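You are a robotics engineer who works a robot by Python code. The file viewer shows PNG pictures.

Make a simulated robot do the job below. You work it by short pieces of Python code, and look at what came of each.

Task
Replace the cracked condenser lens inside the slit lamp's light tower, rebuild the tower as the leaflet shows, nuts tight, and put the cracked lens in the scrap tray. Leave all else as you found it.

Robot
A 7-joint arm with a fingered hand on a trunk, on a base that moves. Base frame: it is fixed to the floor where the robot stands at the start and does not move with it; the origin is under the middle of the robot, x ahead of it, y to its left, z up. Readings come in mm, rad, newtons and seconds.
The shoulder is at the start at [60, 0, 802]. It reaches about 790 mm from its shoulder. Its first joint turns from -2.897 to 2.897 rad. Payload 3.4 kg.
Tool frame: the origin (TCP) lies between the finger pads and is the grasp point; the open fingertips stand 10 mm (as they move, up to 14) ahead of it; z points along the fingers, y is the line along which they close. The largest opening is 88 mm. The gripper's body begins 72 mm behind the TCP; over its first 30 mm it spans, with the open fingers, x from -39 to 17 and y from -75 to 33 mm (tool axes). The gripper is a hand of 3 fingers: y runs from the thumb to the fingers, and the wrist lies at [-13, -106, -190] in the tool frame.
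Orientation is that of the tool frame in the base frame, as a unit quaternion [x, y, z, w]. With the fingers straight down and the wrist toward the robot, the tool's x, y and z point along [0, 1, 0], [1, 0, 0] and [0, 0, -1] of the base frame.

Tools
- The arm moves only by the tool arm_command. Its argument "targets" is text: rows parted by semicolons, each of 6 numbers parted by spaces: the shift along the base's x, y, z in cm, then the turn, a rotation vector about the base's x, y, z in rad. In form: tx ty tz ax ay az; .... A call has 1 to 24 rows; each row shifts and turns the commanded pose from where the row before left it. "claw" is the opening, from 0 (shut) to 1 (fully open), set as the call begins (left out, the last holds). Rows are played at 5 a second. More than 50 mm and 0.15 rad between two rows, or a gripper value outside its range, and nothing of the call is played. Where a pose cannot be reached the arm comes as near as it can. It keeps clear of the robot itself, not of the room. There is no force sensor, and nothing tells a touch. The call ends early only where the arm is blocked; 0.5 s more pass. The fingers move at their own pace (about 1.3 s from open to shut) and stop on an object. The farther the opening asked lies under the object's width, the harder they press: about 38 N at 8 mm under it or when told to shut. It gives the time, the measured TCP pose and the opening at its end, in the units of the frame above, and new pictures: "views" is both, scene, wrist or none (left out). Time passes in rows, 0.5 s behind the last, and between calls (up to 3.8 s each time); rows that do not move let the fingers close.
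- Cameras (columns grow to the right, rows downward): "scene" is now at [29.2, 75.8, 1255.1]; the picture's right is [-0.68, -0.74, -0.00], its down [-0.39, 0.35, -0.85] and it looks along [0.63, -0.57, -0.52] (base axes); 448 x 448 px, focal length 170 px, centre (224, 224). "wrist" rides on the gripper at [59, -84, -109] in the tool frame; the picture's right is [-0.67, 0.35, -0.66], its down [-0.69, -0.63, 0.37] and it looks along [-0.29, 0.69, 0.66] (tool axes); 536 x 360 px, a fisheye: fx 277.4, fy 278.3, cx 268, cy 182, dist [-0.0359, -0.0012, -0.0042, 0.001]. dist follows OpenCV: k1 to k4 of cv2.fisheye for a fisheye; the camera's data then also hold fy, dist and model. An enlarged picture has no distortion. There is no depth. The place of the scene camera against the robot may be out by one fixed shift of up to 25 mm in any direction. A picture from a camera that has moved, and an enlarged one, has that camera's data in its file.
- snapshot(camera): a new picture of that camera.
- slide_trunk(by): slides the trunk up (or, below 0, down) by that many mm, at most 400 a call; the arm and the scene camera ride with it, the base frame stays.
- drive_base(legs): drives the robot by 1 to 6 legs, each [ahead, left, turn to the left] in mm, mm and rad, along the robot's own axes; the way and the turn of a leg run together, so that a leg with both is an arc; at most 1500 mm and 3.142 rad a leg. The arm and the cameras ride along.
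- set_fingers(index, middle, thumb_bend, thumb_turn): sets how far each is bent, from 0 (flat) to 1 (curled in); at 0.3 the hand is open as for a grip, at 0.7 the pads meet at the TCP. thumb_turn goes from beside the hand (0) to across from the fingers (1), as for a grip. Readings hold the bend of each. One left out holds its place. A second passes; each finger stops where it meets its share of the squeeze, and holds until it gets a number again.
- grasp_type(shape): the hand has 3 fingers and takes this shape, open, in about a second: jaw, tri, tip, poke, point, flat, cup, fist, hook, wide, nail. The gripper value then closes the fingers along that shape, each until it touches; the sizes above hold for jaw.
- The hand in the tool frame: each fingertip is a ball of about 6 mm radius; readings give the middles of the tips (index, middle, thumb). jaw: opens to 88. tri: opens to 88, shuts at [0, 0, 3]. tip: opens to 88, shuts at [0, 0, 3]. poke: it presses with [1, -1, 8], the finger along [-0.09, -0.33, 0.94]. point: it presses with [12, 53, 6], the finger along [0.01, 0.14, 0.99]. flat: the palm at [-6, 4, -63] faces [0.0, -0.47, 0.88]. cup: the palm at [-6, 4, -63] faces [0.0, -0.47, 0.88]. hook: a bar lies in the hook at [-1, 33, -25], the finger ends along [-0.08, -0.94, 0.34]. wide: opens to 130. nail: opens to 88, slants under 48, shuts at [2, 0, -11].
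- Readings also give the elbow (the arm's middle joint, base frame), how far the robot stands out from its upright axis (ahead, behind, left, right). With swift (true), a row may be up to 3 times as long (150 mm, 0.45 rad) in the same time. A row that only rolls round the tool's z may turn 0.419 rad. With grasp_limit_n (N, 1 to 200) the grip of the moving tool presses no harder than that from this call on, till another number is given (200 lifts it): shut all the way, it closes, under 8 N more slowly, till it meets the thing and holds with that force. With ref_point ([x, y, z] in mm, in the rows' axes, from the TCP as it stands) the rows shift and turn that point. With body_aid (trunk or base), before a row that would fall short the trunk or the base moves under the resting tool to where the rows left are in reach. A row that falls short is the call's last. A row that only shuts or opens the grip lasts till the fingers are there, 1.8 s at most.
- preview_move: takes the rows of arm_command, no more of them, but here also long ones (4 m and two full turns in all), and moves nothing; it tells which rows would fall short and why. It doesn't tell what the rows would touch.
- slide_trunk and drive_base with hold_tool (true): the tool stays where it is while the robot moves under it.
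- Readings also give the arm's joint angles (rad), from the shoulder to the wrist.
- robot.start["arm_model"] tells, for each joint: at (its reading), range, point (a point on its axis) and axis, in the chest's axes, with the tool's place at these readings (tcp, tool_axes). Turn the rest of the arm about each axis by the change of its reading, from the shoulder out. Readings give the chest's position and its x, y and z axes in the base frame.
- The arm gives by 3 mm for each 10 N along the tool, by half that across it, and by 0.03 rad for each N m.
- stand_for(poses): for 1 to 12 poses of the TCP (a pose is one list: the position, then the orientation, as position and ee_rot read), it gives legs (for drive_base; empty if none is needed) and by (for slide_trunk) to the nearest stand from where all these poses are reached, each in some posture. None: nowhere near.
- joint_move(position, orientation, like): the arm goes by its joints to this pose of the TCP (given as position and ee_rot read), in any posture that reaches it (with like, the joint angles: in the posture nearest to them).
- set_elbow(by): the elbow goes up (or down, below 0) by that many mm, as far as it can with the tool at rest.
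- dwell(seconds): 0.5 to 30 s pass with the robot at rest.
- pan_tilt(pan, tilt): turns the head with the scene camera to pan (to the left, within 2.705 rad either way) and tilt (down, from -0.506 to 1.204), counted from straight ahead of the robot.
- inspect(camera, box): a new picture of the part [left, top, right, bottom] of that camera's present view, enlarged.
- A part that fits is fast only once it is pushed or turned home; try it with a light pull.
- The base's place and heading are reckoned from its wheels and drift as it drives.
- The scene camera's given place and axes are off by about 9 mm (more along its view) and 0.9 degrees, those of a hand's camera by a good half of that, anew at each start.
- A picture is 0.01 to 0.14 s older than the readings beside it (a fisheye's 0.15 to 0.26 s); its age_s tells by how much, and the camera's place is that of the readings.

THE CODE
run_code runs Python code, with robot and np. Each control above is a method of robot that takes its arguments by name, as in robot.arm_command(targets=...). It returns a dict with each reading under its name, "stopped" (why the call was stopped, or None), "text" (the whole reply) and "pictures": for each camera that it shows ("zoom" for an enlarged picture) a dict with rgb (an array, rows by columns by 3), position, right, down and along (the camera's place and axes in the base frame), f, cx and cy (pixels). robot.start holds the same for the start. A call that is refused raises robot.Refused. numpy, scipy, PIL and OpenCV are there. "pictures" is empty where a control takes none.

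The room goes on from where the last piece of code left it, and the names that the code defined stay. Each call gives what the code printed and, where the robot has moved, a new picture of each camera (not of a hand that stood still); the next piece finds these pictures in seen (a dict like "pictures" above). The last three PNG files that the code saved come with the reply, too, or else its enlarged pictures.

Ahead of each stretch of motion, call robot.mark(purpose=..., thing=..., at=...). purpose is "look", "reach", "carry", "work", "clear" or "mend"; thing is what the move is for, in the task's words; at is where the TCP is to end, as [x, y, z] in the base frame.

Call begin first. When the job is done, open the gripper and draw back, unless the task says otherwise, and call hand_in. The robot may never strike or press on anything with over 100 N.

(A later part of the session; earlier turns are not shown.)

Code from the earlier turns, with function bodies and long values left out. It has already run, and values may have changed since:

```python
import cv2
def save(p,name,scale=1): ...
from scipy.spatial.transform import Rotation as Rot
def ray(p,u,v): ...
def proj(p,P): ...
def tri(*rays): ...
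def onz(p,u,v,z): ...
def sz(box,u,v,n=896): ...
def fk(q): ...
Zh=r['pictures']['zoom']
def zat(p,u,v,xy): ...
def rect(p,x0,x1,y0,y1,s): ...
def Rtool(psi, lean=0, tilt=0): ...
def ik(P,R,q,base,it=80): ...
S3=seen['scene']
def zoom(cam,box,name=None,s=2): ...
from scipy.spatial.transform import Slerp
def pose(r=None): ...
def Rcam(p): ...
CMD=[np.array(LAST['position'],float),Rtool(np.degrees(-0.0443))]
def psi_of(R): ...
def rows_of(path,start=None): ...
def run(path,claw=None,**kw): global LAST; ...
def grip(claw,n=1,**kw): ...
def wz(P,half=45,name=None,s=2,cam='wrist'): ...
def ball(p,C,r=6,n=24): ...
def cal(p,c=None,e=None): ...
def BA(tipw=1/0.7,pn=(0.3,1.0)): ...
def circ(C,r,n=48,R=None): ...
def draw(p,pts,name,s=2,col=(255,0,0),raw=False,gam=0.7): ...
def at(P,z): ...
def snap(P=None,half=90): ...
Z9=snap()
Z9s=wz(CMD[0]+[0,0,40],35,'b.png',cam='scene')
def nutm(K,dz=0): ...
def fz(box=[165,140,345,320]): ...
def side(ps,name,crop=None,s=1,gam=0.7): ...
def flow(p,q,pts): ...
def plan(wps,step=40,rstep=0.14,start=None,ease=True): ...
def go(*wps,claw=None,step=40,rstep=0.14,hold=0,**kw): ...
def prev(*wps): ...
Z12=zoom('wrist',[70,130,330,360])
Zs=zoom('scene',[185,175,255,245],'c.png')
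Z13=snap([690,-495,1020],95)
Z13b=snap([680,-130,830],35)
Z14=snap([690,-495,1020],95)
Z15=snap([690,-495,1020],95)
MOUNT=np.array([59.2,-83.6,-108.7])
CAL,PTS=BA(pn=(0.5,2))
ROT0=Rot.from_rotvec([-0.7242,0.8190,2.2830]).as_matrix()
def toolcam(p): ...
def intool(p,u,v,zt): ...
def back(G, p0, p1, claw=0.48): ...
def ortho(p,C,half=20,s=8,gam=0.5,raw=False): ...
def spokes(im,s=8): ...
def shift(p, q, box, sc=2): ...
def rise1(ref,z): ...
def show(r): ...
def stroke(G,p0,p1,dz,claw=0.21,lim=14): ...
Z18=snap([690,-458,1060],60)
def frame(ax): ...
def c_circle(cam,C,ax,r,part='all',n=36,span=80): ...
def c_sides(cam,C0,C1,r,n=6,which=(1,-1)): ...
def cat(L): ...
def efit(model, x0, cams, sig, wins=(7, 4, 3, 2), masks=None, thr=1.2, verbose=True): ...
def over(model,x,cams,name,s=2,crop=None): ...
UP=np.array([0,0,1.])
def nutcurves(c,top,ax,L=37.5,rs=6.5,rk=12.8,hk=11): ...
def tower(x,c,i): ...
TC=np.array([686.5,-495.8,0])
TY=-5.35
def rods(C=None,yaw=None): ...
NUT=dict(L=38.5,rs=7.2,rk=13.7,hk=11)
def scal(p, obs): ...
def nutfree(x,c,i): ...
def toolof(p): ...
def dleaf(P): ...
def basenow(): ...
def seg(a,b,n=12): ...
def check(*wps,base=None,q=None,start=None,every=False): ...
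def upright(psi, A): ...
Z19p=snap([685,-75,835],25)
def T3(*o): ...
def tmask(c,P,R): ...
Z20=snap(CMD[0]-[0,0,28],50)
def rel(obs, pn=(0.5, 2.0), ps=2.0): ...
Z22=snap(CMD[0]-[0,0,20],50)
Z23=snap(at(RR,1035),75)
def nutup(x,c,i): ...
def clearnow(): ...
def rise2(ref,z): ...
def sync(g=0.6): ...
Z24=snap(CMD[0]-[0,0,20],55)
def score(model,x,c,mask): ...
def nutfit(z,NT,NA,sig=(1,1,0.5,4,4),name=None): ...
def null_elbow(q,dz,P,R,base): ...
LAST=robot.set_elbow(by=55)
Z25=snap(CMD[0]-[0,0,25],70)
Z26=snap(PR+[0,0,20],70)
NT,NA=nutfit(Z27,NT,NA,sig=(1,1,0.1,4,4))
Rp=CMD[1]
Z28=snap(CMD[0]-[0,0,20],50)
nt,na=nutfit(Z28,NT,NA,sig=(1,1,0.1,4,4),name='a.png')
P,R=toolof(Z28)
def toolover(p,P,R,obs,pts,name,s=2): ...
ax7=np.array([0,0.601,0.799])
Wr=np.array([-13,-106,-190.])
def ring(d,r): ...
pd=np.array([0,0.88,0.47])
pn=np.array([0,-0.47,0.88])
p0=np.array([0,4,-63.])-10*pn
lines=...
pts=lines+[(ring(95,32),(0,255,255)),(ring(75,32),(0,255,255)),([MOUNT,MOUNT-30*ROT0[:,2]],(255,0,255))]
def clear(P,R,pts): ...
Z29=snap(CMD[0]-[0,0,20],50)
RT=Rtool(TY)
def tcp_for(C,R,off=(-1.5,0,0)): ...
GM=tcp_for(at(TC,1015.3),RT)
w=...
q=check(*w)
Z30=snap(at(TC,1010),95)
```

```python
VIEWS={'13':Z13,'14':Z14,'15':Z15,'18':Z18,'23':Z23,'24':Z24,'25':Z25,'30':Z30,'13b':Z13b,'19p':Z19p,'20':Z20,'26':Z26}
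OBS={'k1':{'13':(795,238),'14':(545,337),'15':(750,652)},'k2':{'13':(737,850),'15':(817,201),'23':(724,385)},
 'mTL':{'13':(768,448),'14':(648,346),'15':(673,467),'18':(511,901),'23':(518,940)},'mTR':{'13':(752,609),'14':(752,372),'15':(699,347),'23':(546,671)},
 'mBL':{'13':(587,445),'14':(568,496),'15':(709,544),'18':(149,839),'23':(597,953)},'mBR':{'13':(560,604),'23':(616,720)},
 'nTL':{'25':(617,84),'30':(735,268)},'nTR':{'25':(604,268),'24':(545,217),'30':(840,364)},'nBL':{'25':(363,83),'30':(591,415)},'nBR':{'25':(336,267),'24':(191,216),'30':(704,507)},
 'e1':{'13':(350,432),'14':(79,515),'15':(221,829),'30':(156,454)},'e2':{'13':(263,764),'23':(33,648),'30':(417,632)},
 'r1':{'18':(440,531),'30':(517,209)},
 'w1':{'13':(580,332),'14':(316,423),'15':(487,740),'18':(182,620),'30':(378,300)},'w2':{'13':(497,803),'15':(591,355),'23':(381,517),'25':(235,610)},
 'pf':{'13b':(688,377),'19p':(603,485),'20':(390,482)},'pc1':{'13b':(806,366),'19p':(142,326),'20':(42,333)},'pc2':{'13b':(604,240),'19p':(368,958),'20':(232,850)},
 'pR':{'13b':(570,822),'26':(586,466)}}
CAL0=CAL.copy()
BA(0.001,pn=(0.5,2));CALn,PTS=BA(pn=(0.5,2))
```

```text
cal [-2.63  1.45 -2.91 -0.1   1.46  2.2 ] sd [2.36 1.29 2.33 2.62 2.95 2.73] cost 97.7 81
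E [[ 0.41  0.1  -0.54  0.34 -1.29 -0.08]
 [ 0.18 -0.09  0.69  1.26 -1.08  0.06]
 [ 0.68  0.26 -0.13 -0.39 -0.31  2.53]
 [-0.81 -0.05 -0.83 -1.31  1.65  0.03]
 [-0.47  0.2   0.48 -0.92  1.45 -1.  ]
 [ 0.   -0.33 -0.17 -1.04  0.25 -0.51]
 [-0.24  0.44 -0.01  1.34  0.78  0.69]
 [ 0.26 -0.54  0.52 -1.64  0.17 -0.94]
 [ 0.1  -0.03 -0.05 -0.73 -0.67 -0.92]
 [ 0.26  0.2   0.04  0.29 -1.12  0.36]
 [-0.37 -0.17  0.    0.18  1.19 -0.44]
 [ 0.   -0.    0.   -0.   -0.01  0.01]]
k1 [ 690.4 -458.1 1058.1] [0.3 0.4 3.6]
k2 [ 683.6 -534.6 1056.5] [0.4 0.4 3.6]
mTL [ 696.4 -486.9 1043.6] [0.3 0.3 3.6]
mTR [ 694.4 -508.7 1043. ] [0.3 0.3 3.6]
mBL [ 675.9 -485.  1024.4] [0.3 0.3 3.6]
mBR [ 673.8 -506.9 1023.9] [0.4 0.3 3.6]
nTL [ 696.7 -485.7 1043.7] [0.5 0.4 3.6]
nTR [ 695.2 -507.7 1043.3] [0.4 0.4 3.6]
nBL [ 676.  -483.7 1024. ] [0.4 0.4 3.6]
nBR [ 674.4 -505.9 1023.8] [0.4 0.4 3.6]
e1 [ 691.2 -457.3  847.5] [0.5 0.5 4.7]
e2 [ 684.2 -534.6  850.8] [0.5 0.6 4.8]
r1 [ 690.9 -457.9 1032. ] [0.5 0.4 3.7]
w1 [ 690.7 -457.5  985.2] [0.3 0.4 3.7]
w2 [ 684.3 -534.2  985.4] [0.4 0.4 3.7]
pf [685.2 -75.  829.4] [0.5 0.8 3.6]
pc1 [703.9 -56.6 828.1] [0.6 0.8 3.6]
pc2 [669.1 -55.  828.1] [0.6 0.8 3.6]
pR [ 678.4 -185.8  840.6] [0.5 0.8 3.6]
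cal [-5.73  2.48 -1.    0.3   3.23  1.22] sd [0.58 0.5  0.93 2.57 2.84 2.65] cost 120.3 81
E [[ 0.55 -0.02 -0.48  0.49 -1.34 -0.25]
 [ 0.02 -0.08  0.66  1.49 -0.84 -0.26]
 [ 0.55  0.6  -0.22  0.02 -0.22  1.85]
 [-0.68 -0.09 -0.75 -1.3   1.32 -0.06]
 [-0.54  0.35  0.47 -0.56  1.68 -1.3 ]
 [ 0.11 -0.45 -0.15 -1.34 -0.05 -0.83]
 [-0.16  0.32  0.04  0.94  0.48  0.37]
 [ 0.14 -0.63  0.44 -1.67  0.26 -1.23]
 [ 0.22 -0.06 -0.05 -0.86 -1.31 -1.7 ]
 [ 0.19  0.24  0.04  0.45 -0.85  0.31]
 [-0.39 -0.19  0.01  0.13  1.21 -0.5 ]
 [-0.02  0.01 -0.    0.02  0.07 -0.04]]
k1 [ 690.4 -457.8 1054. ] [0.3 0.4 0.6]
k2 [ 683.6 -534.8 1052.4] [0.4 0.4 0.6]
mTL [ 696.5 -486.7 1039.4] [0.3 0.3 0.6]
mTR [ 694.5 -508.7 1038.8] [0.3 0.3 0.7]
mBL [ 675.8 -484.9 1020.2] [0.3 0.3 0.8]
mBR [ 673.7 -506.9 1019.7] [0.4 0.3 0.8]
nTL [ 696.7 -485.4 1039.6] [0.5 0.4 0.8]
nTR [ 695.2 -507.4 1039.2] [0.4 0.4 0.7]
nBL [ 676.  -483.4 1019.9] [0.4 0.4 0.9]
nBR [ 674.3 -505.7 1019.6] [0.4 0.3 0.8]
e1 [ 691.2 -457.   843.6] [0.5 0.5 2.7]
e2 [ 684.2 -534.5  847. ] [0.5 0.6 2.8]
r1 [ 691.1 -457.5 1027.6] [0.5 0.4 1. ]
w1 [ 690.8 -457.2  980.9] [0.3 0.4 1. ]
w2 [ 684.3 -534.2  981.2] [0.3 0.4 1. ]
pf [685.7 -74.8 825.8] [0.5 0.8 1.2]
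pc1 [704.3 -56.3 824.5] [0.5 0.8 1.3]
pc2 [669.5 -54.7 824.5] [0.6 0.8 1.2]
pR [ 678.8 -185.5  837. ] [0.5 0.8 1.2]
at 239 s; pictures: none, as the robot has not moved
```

```python
CAL=CALn.copy()
TC=np.array([687.5,-495.9,0]);TY=-5.05;HS=38.5;RL,RR=rods()
def seams(x,c,i):
    C=np.array([x[0],x[1],0])+np.r_[x[8+2*i:10+2*i],0]
    L=[c_circle(c,C+UP*z,UP,x[2],(-45,45) if i<2 else (-25,70),n=90) for z in x[3:7]]
    L+=[c_sides(c,C+UP*945,C+UP*998,x[2],12,which=(1,) if i!=1 else (-1,))]
    L+=[c_circle(c,C+UP*x[7],UP,x[2],(130,200) if i==0 else (170,240) if i==1 else (230,270),n=90)]
    return cat(L)
cams=[cal(Z13),cal(Z15),cal(Z30)]
xs=efit(seams,[687.5,-495.9,21,1005.5,972,952.5,934.5,1018]+[0]*6,cams,[1,1,1,3,3,3,3,3]+[0.5]*6,wins=(6,4,3,2))
over(seams,xs,cams,'a.png',1.2)
for z,C in ((Z22,[685.7,-74.8,866]),(Z29,[678.8,-185.5,866])):
    c=cal(z);P,R=toolof(z);x=efit(nutup,C,[c],[3,3,3],wins=(14,8,4,2));print(x[2]-NUT['L'])
```

```text
fit [ 686.99 -495.44   21.3  1006.42  972.11  952.06  933.82 1018.5    -0.29   -0.4    -0.26   -0.41    0.43    0.92] sd [0.29 0.3  0.08 0.48 0.57 0.63 0.68 0.46 0.33 0.32 0.42 0.3  0.32 0.29] rms 0.61 n 338
fit [686.6  -73.75 867.57] sd [0.02 0.11 0.11] rms 0.93 n 71
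829.0749750912477
fit [ 678.84 -183.62  867.7 ] sd [0.03 0.1  0.11] rms 0.9 n 65
829.195997275619
at 239 s; pictures: a.png
```

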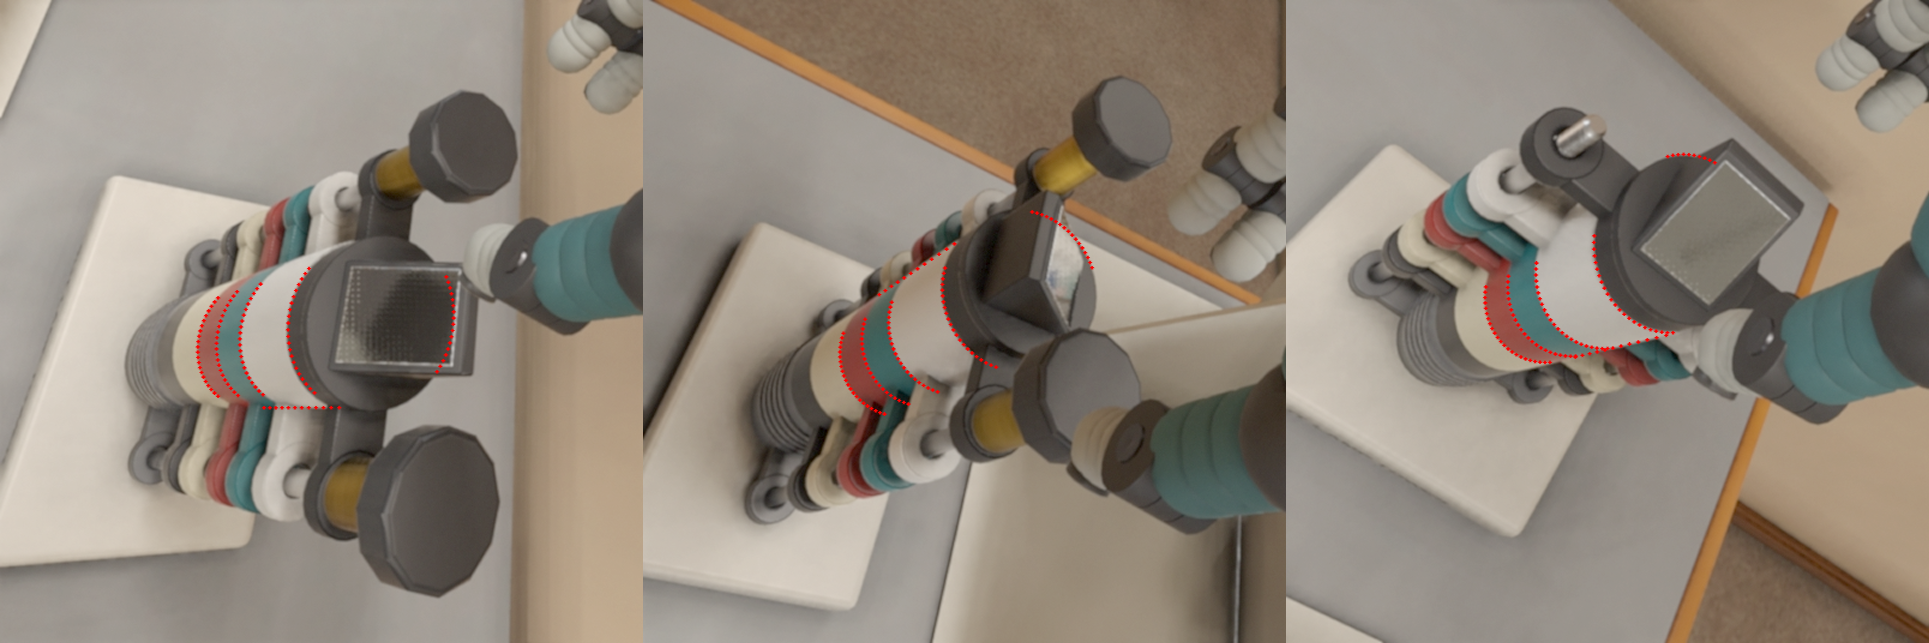

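```python
def relcmd(z,target):
    # command that brings the TCP to 'target', both as seen in picture z
    return z['cmd'][0]+(np.array(target,float)-toolof(z)[0])
RT=Rtool(TY)
GM=relcmd(Z30,tcp_for([687.4,-494.6,1015.3],RT));print(GM,toolof(Z30)[0]-CMD[0])
go((GM+[0,0,15],RT),(GM,RT,8),step=20,hold=1)
Z31=fz([140,130,340,330])
grip(0.385,n=4,grasp_limit_n=14);print(LAST['fingertips'])
Z32=fz([140,130,340,330])
side([Z31,Z32],'a.png',s=1.5)
Zs12=zoom('scene',[200,202,234,236],'b.png')
```

```text
[ 688.1899989  -493.44669161 1016.26171086] [-0.65796132  0.340869   -0.96171086]
t 240.8 pos [ 687.8 -492.5 1016.4] psi -5.0 err [-0.4  0.9  0.1] [-0.08  0.08  0.02] w 57.9 q [ 0.76  0.33  0.36  1.81  0.3   0.44 -0.64] elb [323.3, -384.4, 1338.3] chest z 1099.8  
t 242.9 pos [ 687.9 -491.4 1015.5] psi -5.0 err [-0.3  2.  -0.8] [-0.08  0.08  0.02] w 34.4 q [ 0.76  0.33  0.36  1.81  0.3   0.44 -0.64] elb [321.5, -384.6, 1336.2] chest z 1099.8  
[[4.7, 23.1, 3.1], [-9.4, 25.1, 3.1], [-0.3, -22.2, 1.9]]
at 243 s; pictures: scene, wrist, a.png, b.png
```

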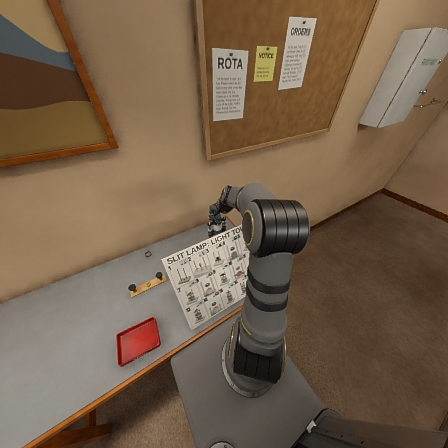

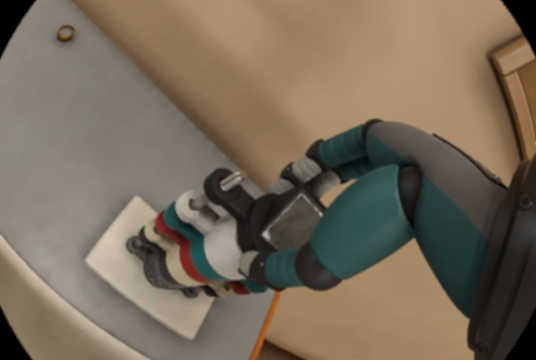

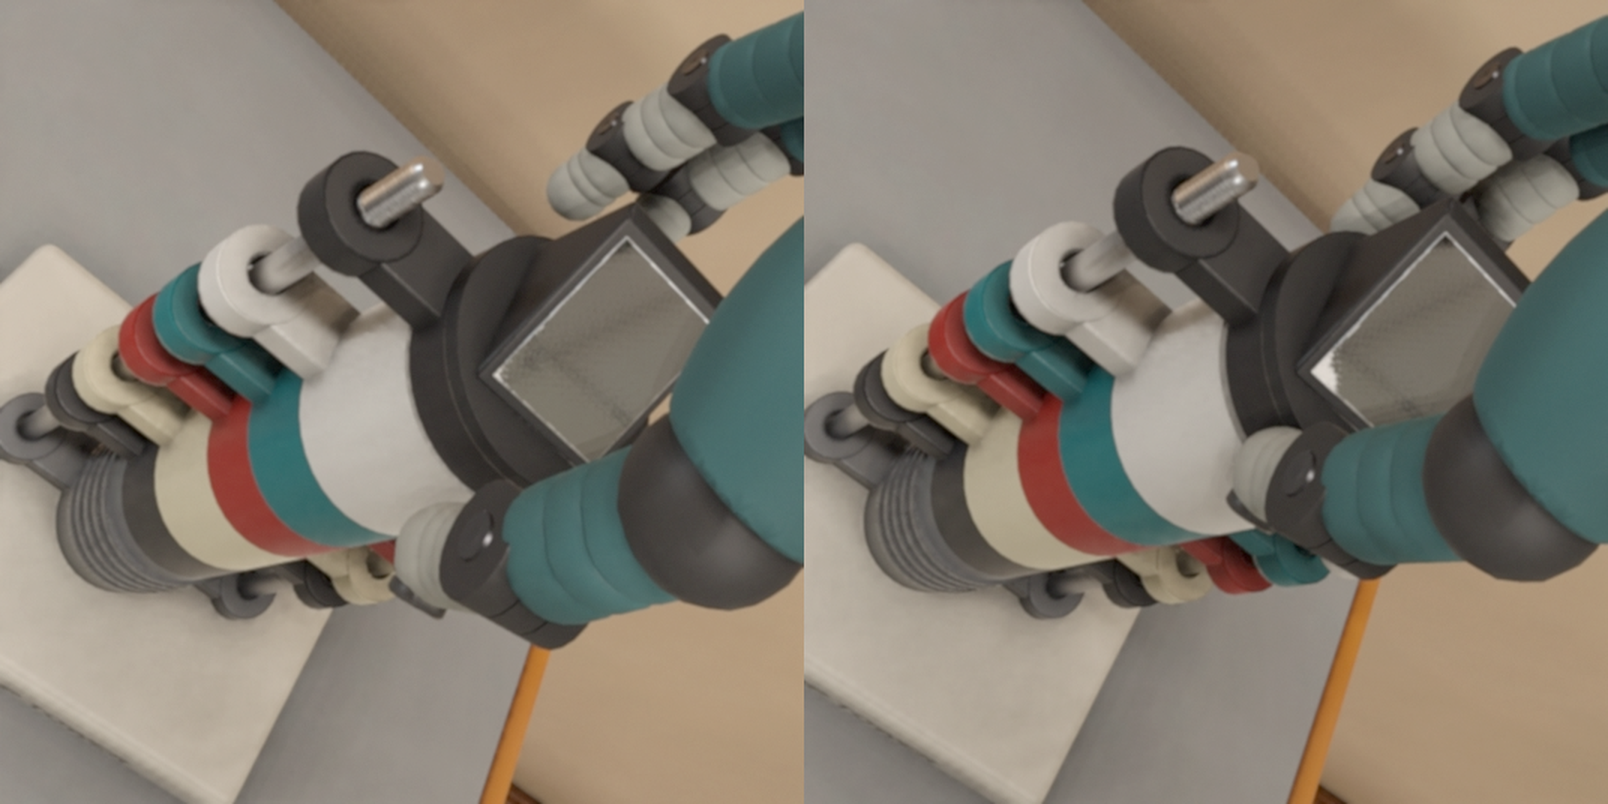

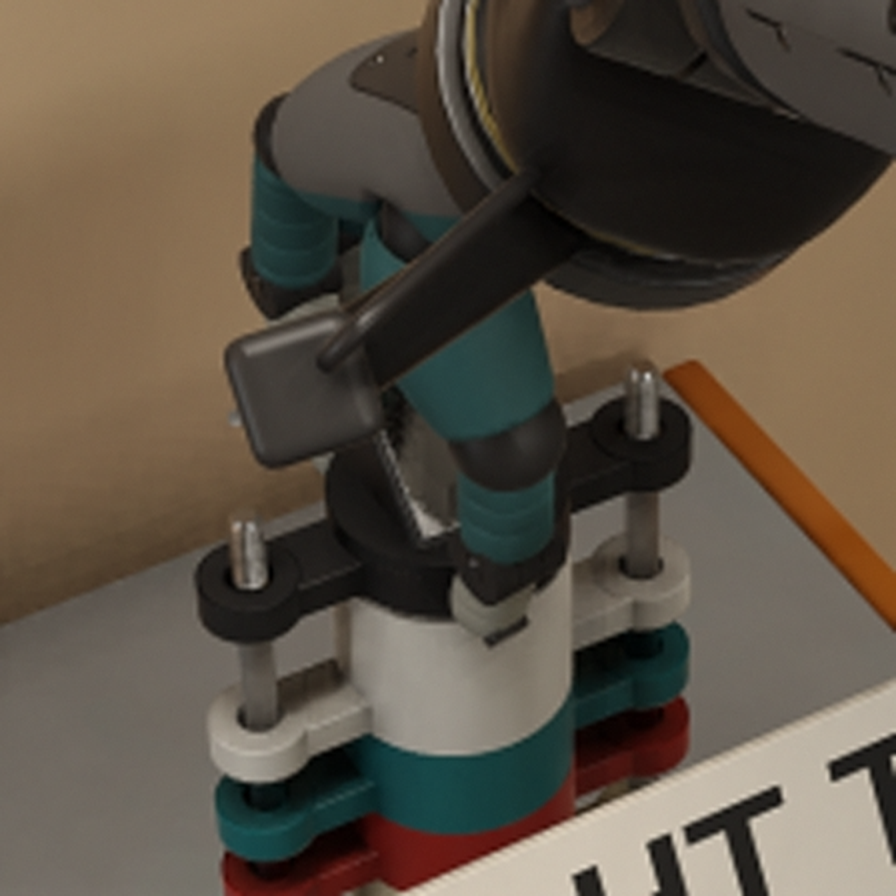

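```python
robot.mark(purpose='carry',thing='mirror head',at=[690,45,833])
GMc=CMD[0].copy()
go((GMc+[0,0,30],RT),step=8,hold=1);print(LAST['fingertips'])
Z33=fz([140,130,340,330])
side([Z32,Z33],'a.png',s=1.5)
Zs13=zoom('scene',[200,199,234,233],'b.png')
```

```text
t 244.4 pos [ 688.3 -493.9 1045.5] psi -5.0 err [ 0.1 -0.5 -0.8] [-0.08  0.08  0.02] w 35.3 q [ 0.75  0.28  0.35  1.77  0.28  0.52 -0.6 ] elb [316.7, -374.6, 1342.5] chest z 1099.8  
[[4.7, 23.1, 3.1], [-9.4, 25.1, 3.1], [-0.3, -22.2, 1.9]]
at 244 s; pictures: scene, wrist, a.png, b.png
```

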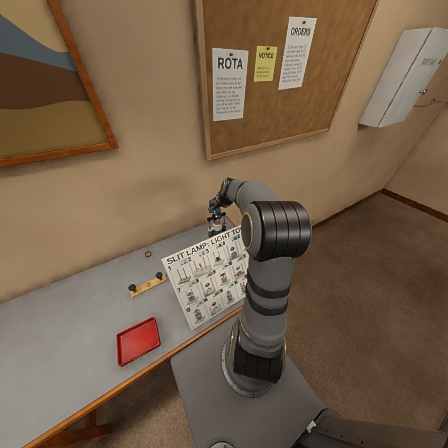

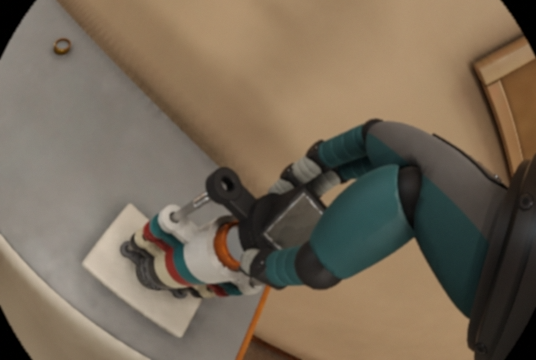

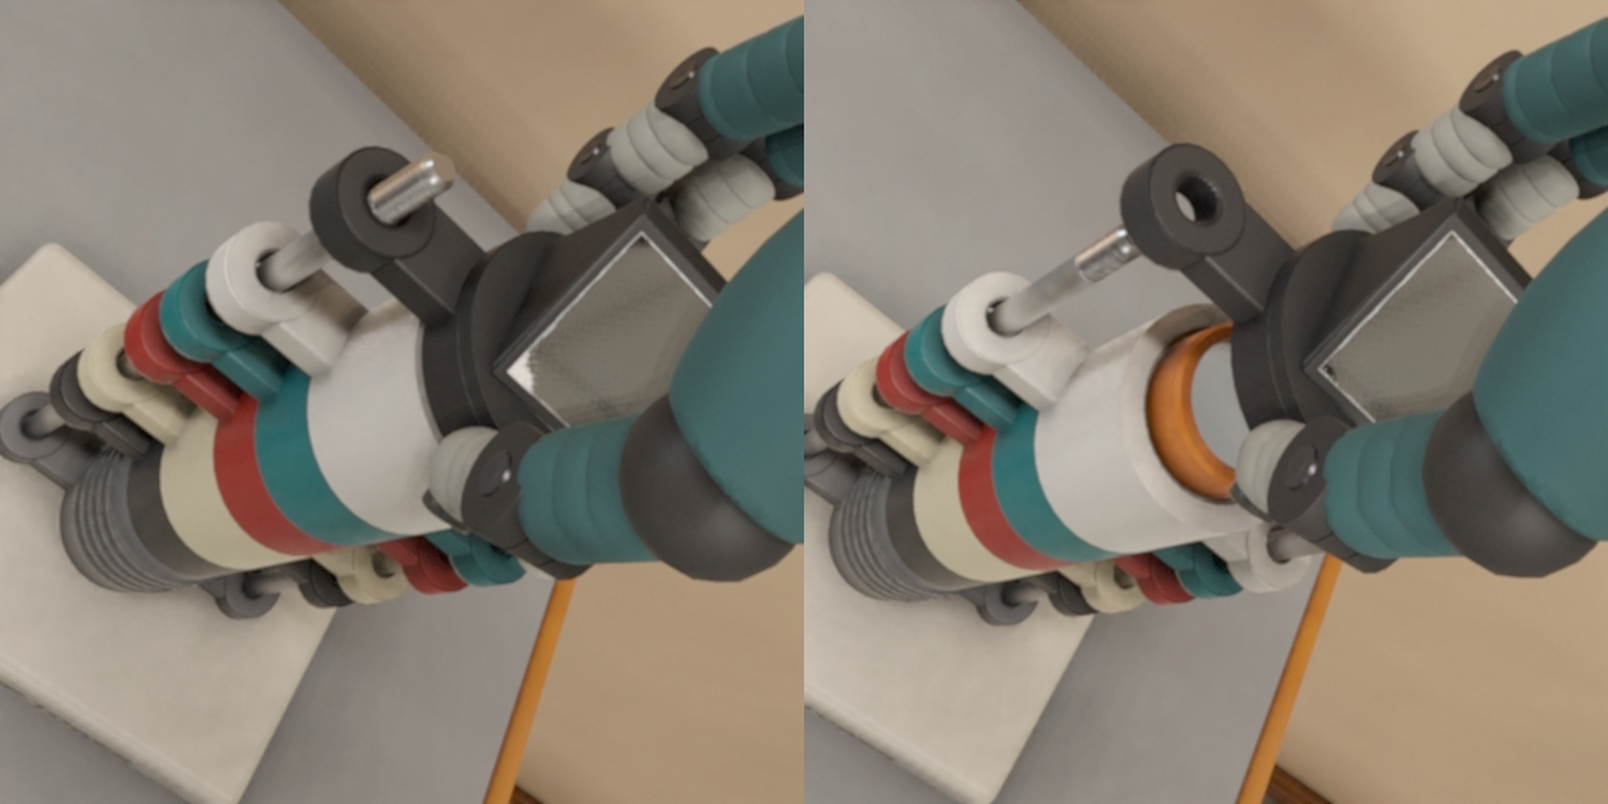

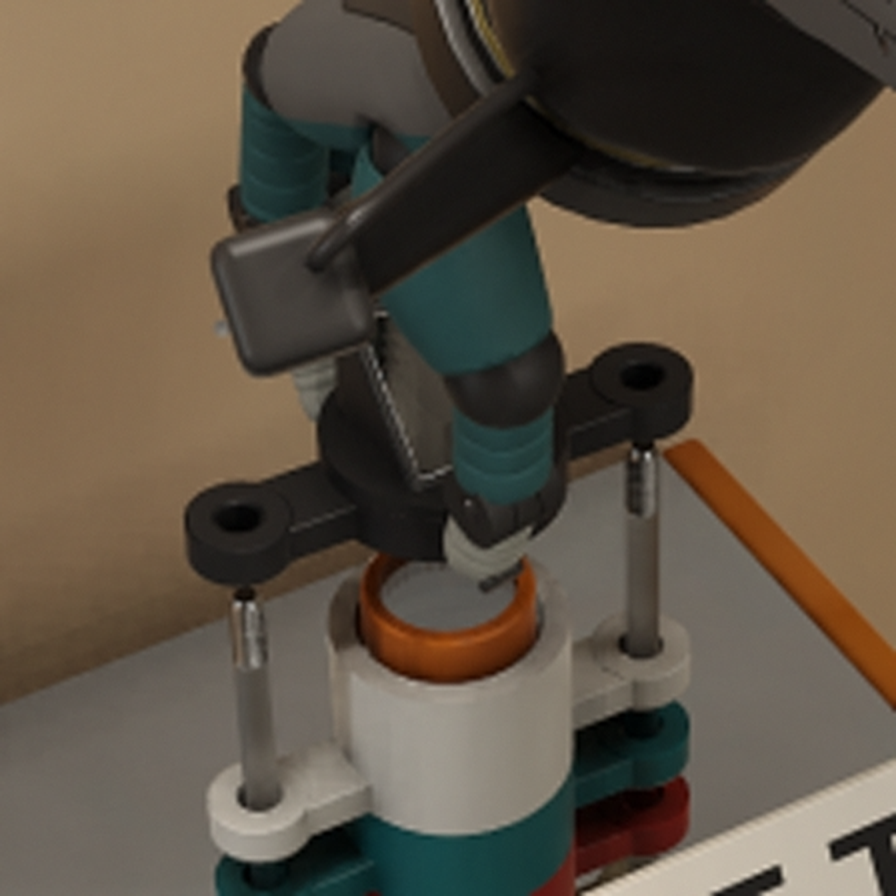

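```python
def curve(wps,step=45,rstep=0.14,rad=60,start=None,end=12):
    # flowing path: rounded corners, gentle start and end
    P0,R0_=start or CMD
    Ps=[np.array(P0,float)]+[np.array(w[0],float) for w in wps];Rs=Rot.from_matrix([R0_]+[w[1] for w in wps]);sl=Slerp(np.arange(len(Ps)),Rs)
    L=[np.linalg.norm(Ps[i+1]-Ps[i]) for i in range(len(wps))];pts=[np.r_[Ps[0],0]];V=[np.r_[p,i] for i,p in enumerate(Ps)]
    for i in range(1,len(Ps)-1):
        r=min(rad,L[i-1]/2,L[i]/2);a=V[i]+(V[i-1]-V[i])*r/L[i-1];b=V[i]+(V[i+1]-V[i])*r/L[i]
        pts+=list(np.linspace(pts[-1],a,20)[1:])+[(1-t)**2*a+2*t*(1-t)*V[i]+t*t*b for t in np.linspace(0,1,15)[1:]]
    pts+=list(np.linspace(pts[-1],V[-1],30)[1:]);pts=np.array(pts);pts[:,3]=np.clip(pts[:,3],0,len(wps));Rr=sl(pts[:,3])
    ds=np.linalg.norm(np.diff(pts[:,:3],axis=0),axis=1);s=np.cumsum(ds)-ds/2;v=np.minimum(step,np.minimum(end+0.6*s+6,end+0.5*(ds.sum()-s)))
    c=np.r_[0,np.cumsum(np.maximum(ds/v,(Rr[1:]*Rr[:-1].inv()).magnitude()/rstep)+1e-9)];n=int(np.ceil(c[-1]))
    t=np.linspace(0,c[-1],n+1)[1:];X=np.stack([np.interp(t,c,pts[:,k]) for k in range(4)],1)
    return [(x[:3],sl(min(x[3],len(wps))).as_matrix()) for x in X]
def fly(*wps,claw=None,hold=1,minclear=12,**kw):
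    p=curve(wps,**{k:kw.pop(k) for k in ('step','rstep','rad','end') if k in kw});b=basenow();q=np.array(LAST['joint angles']);worst={}
    for P,R in p:
        q,e,pts=ik(P,R,q,b);c=clear(P,R,pts);c['reach']=100-50*e
        for k,v in c.items(): worst[k]=min(worst.get(k,1e9),round(v))
    print('path',len(p),worst)
    assert min(worst.values())>=minclear
    return run(p+[p[-1]]*hold,claw,**kw)
SPOT=dict(mirror=np.array([700,25,0.]),white=np.array([525,92,0.]),teal=np.array([612,65,0.]),red=np.array([612,-45,0.]))
REF={'mirror':dict(G=GMc,pics=(Z31,Z32,Z33),scene=Zs13)}
fly(([690,-480,1085],RT),([700,-60,1085],RT),(at(SPOT['mirror'],940),RT),(at(SPOT['mirror'],842),RT))
Z34=fz([140,130,340,330]);draw(Z34,[],'a.png')
Zs14=wz(at(SPOT['mirror'],835),16,'b.png',cam='scene')
```

```text
path 18 {'upper': 140, 'fore': 108, 'wrist': 91, 'cam': 88, 'palm': 102, 'fing': 69, 'reach': 99}
t 249.4 pos [698.9  25.9 841.5] psi -4.9 err [-1.1  0.9 -0.5] [ 0.16 -0.01  0.11] w 34.9 q [-0.59  1.01  0.3   1.33 -1.26  0.71  1.7 ] elb [431.5, -182.5, 1212.5] chest z 1100.5
at 249 s; pictures: scene, wrist, a.png, b.png
```

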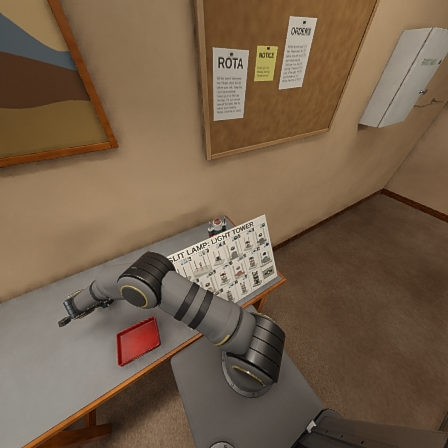

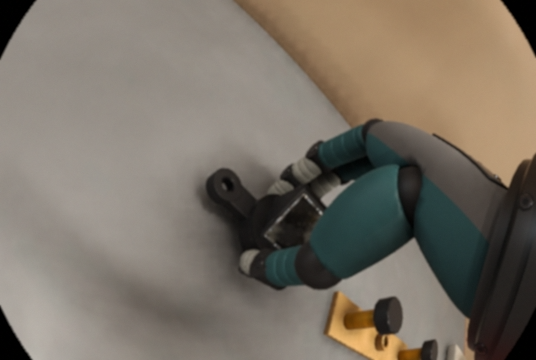

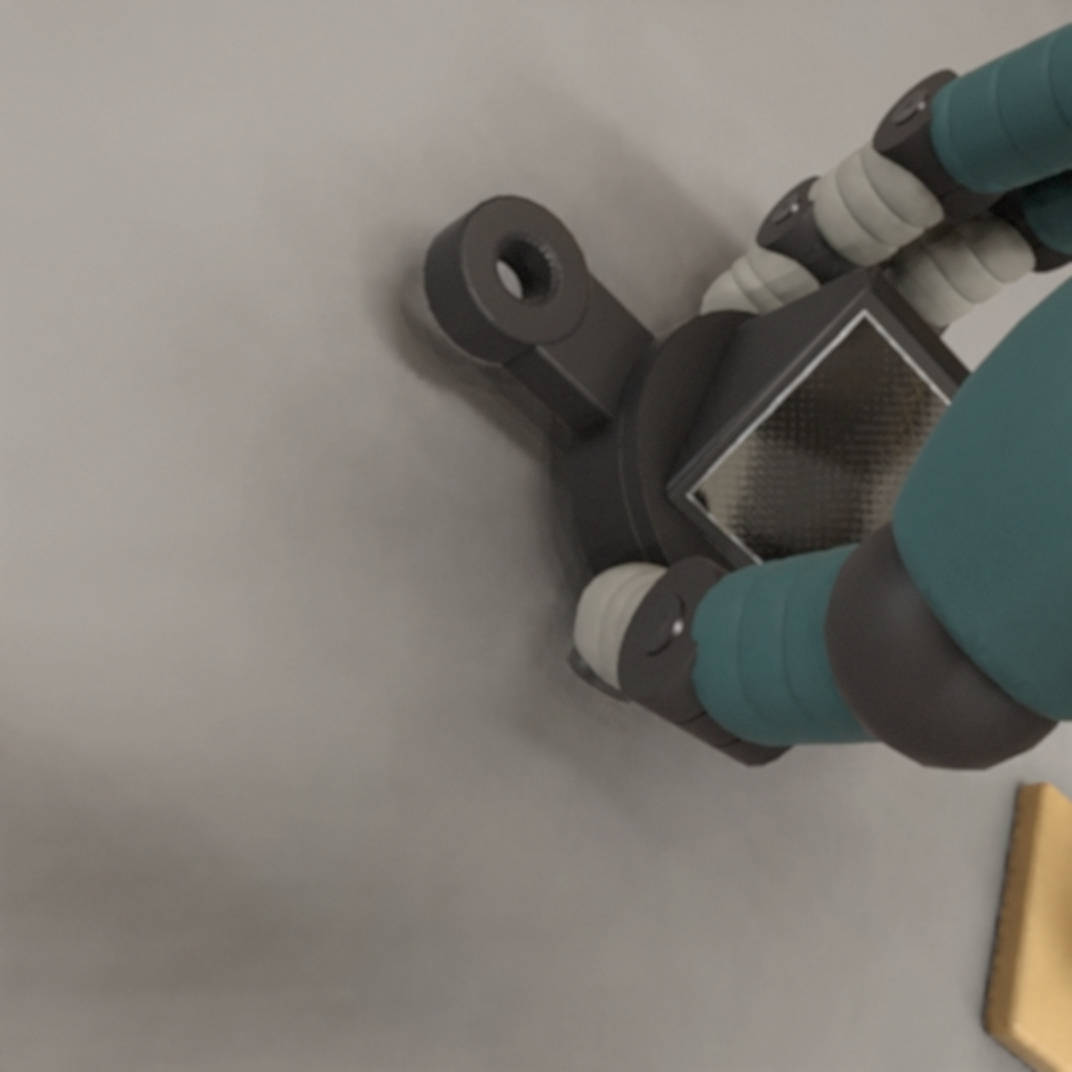

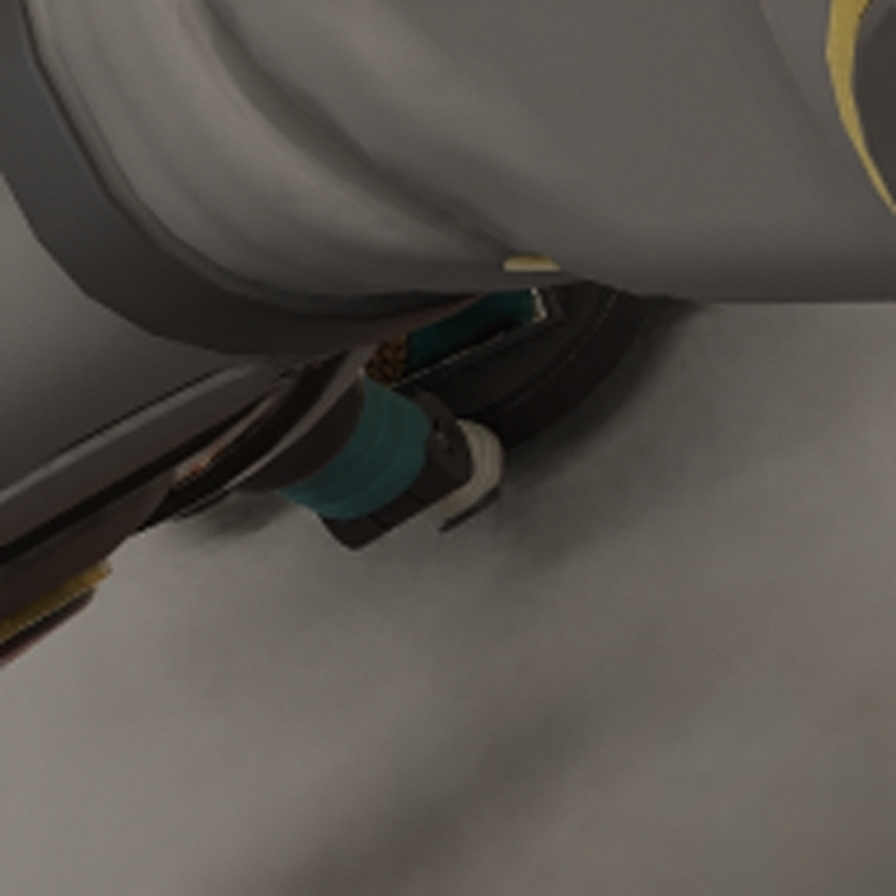

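```python
c=cal(Z34);print(toolof(Z34)[0])
print(zat(c,1043/2,787/2,np.array([704.3,-56.3])),zat(c,1021/2,786/2,np.array([705,-55.5])),zat(c,1012/2,1028/2,np.array([669.5,-54.7])),zat(c,985/2,1026/2,np.array([668.8,-54])))
def bg(p,q,boxes):
    return [shift(p,q,b) for b in boxes]
W34=robot.snapshot(camera='wrist')['pictures']['wrist']
out=[]
go((CMD[0]-[0,0,8],RT),step=5,hold=1)
Z35=fz([140,130,340,330]);side([Z34,Z35],'a.png',s=1.5)
c=cal(Z35);print(toolof(Z35)[0],shift(Z34,Z35,(420,190,600,370)))
```

```text
[699.17240306  25.2447044  841.42173802]
(np.float64(826.7), 2.9) (np.float64(823.0), 3.5) (np.float64(827.6), 2.0) (np.float64(823.8), 1.5)
t 250.7 pos [699.1  24.3 833.4] psi -4.9 err [-0.9 -0.7 -0.6] [ 0.16 -0.01  0.11] w 35.1 q [-0.59  1.03  0.29  1.32 -1.27  0.7   1.72] elb [430.7, -177.8, 1208.0] chest z 1100.5  
[699.44738291  24.18017628 834.32597894] (array([ 1.78, -2.59]), 0.94)
at 251 s; pictures: scene, wrist, a.png
```

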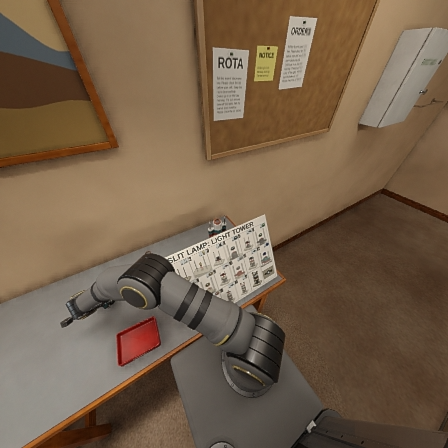

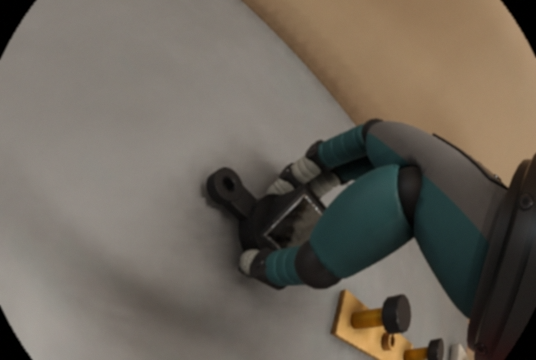

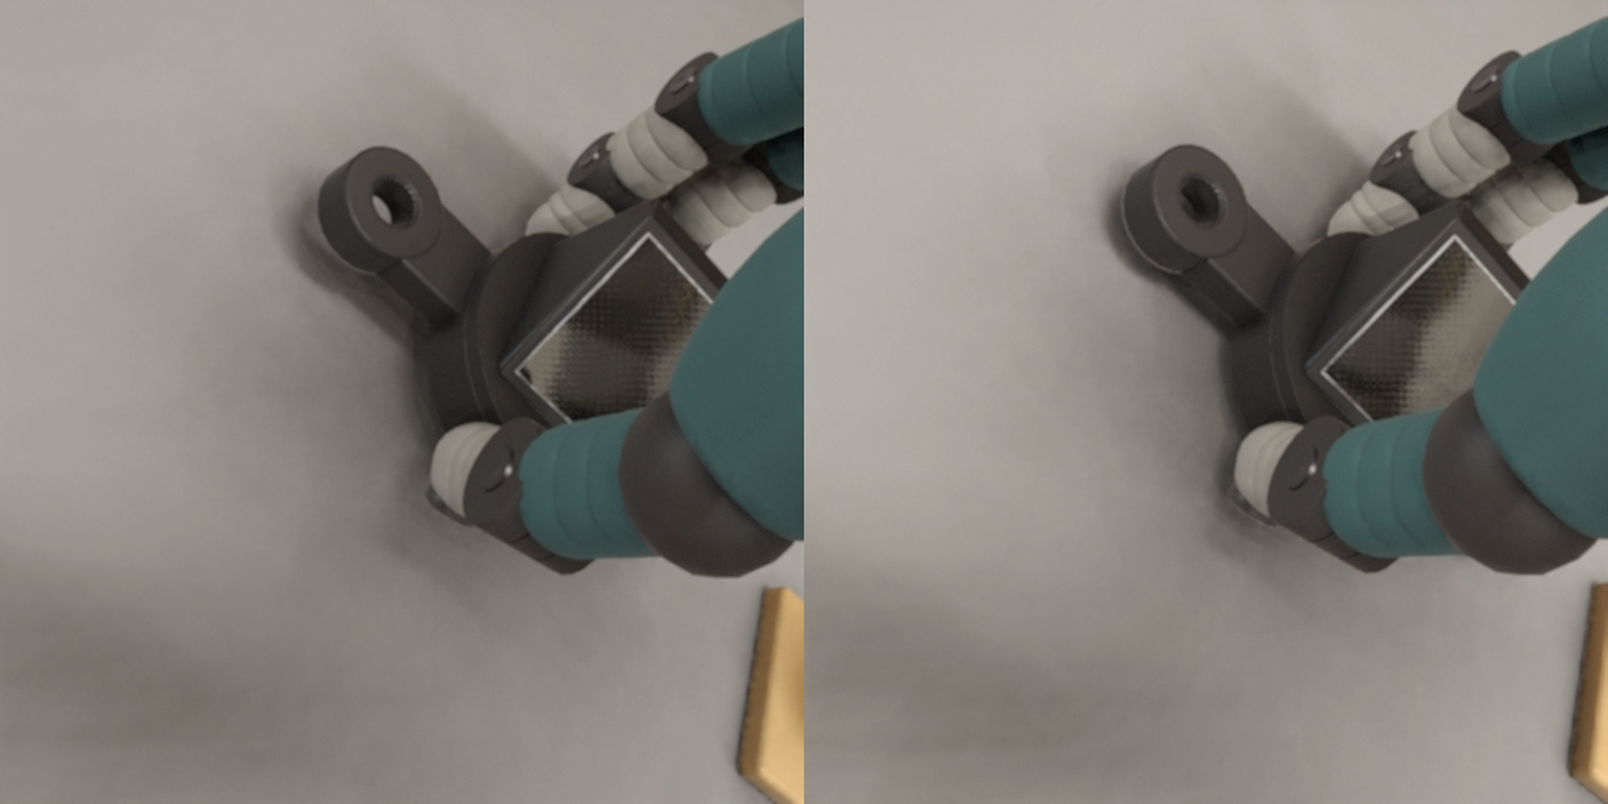

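```python
TZ=824.3
BOX=[140,130,340,330]
def release(name,claw=0.66,dz=0.6):
    robot.mark(purpose='clear',thing=name,at=list(CMD[0]+[0,0,60]))
    if dz: go((CMD[0]-[0,0,dz],CMD[1]))
    grip(claw,n=3)
    z=fz(BOX);REF[name].update(S=CMD[0].copy(),SR=CMD[1].copy(),down=z);return z
Z36=release('mirror')
GW=tcp_for(at(TC,998),RT)
robot.mark(purpose='reach',thing='white housing',at=list(GW))
fly((at(SPOT['mirror'],950),RT),([698,-70,1075],RT),([688,-470,1075],RT),(at(GW,1050),RT),claw=0.7)
Z37=snap(at(TC,1000),95)
def body(x,c,i):   # centre x,y and a common height change, for the stack still on the tower
    C=np.array([x[0],x[1],x[2]]);L=[c_circle(c,C+UP*z,UP,21.2,(-25,60),n=90) for z in SEAM]
    L+=[c_circle(c,C+UP*TOP,UP,21.0,(190,300),n=90)]
    return cat(L)
SEAM=[972.1,952.1,933.8];TOP=1006.0
c=cal(Z37);xb=efit(body,[687.4,-495,0],[c],[2,2,0.3],wins=(7,4,3,2));over(body,xb,[c],'a.png')
draw(Z36,[],'b.png')
```

```text
t 251.6 pos [700.4  25.8 833.7] psi -4.9 err [0.4 0.8 0.3] [ 0.16 -0.01  0.11] w 35.4 q [-0.6   1.03  0.29  1.32 -1.27  0.7   1.72] elb [433.5, -178.3, 1205.7] chest z 1100.5  
t 253.3 pos [699.7  25.1 833.1] psi -4.9 err [-0.3  0.1 -0.3] [ 0.16 -0.01  0.11] w 57.6 q [-0.6   1.03  0.29  1.32 -1.27  0.7   1.72] elb [431.9, -176.6, 1204.8] chest z 1100.5  
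path 18 {'upper': 147, 'fore': 111, 'wrist': 77, 'cam': 70, 'palm': 87, 'fing': 67, 'reach': 99}
t 258.2 pos [ 687.  -493.9 1050.3] psi -4.9 err [-0.6  0.5  0.3] [ 0.16 -0.01  0.11] w 61.7 q [ 0.82  0.28  0.43  1.76  0.25  0.53 -0.58] elb [307.7, -377.8, 1345.5] chest z 1100.9  
fit [ 687.84 -494.88   -0.04] sd [0.08 0.07 0.19] rms 0.41 n 90
at 258 s; pictures: scene, wrist, a.png, b.png
```

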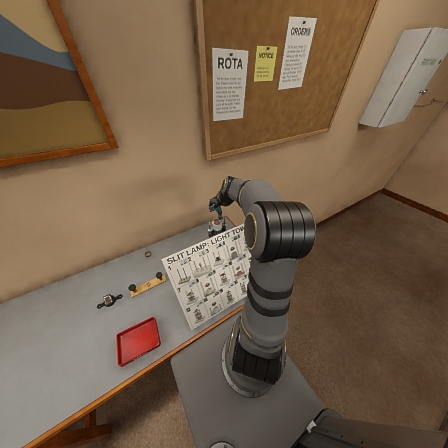

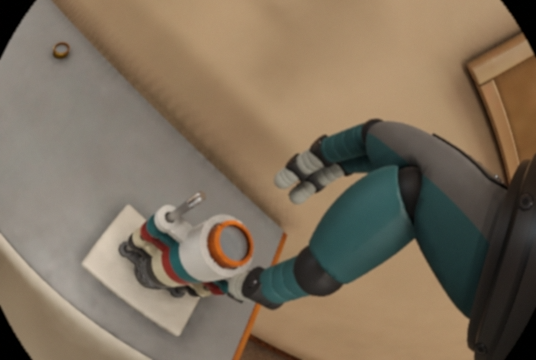

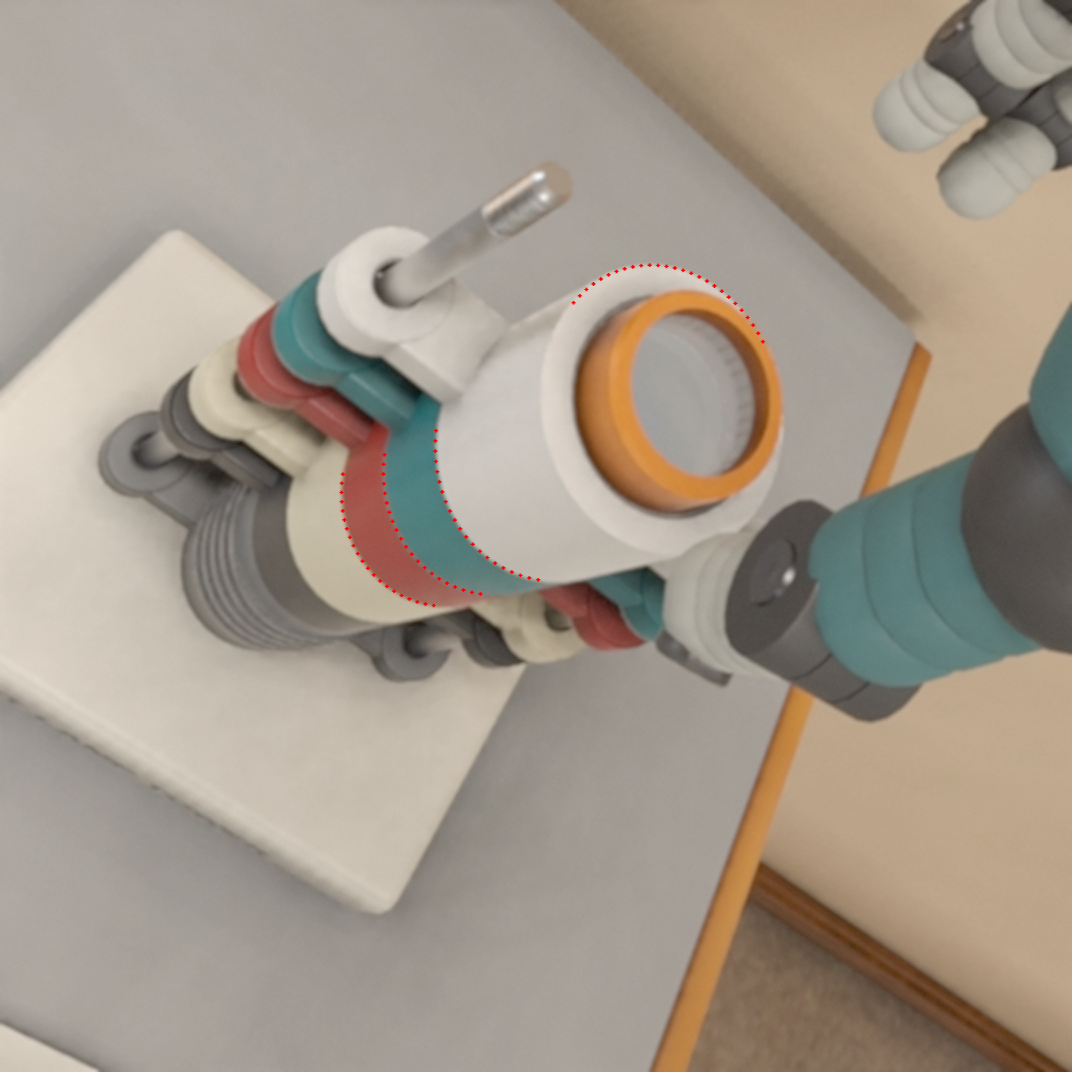

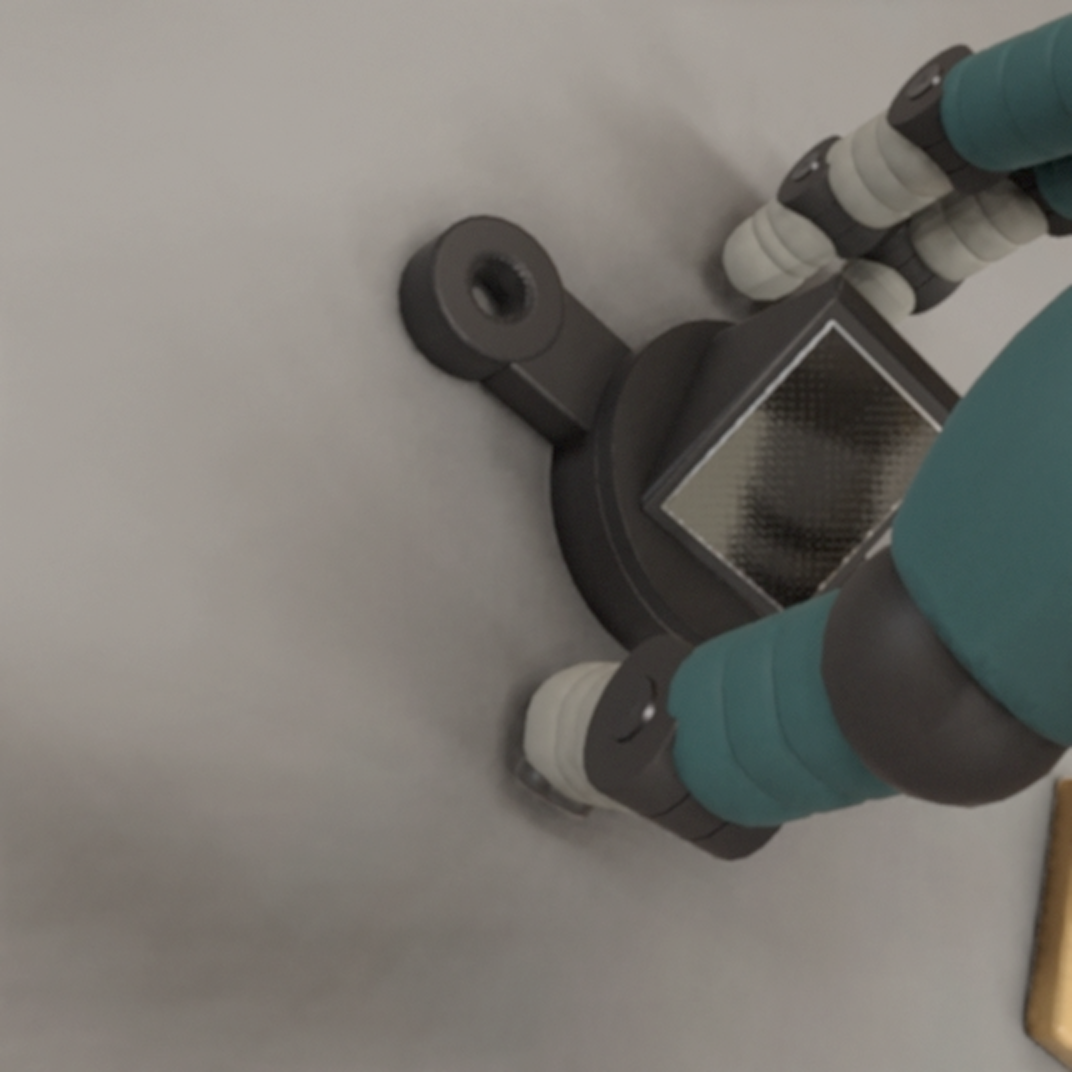

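```python
def take(name,z,C,ztcp,zbot,claw=0.385,lim=14,R=None):
    R=RT if R is None else R
    G=relcmd(z,tcp_for(at(C,ztcp),R));print('G',G.round(1))
    go((G+[0,0,12],R),(G,R,8),step=20,hold=1)
    z1=fz(BOX);grip(claw,n=4,grasp_limit_n=lim);print(LAST['fingertips']);z2=fz(BOX)
    REF[name]=dict(G=G.copy(),R=R,pics=[z1,z2],h=ztcp-zbot);return z1,z2
def lift(name,zbot):
    G=REF[name]['G'];R=REF[name]['R'];up=1028-zbot+10
    go((G+[0,0,10],R,6),(G+[0,0,up],R,14),hold=1)
    z3=fz(BOX);REF[name]['pics'].append(z3);REF[name]['scene']=zoom('scene',[200,199,234,233]);print(LAST['fingertips']);return z3
z1,z2=take('white',Z37,xb,998,972.1)
robot.mark(purpose='carry',thing='white housing with its lens',at=list(at(SPOT['white'],848)))
z3=lift('white',972.1)
side([z1,z2,z3],'a.png',s=1.1);save(REF['white']['scene'],'b.png',2)
```

```text
G [ 689.  -493.4  997. ]
t 259.7 pos [ 689.3 -492.2  997. ] psi -4.9 err [ 0.3  1.2 -0. ] [ 0.32 -0.01  0.11] w 61.7 q [ 0.82  0.37  0.43  1.83  0.26  0.38 -0.63] elb [324.2, -394.7, 1335.1] chest z 1100.9  
t 261.7 pos [ 689.  -492.1  997.1] psi -4.9 err [0.  1.3 0.1] [ 0.32 -0.01  0.11] w 34.7 q [ 0.82  0.37  0.43  1.83  0.26  0.38 -0.63] elb [326.7, -394.9, 1335.9] chest z 1100.9  
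[[5.4, 23.3, 3.0], [-9.4, 23.6, 2.8], [0.8, -24.0, 1.8]]
t 264.2 pos [ 688.  -492.7 1061.7] psi -4.9 err [-1.   0.7 -1.2] [ 0.32 -0.01  0.11] w 35.8 q [ 0.8   0.26  0.41  1.74  0.25  0.57 -0.56] elb [308.7, -375.0, 1344.8] chest z 1100.9  
[[5.4, 23.3, 3.0], [-9.4, 23.6, 2.8], [0.8, -24.0, 1.8]]
at 264 s; pictures: scene, wrist, a.png, b.png
```

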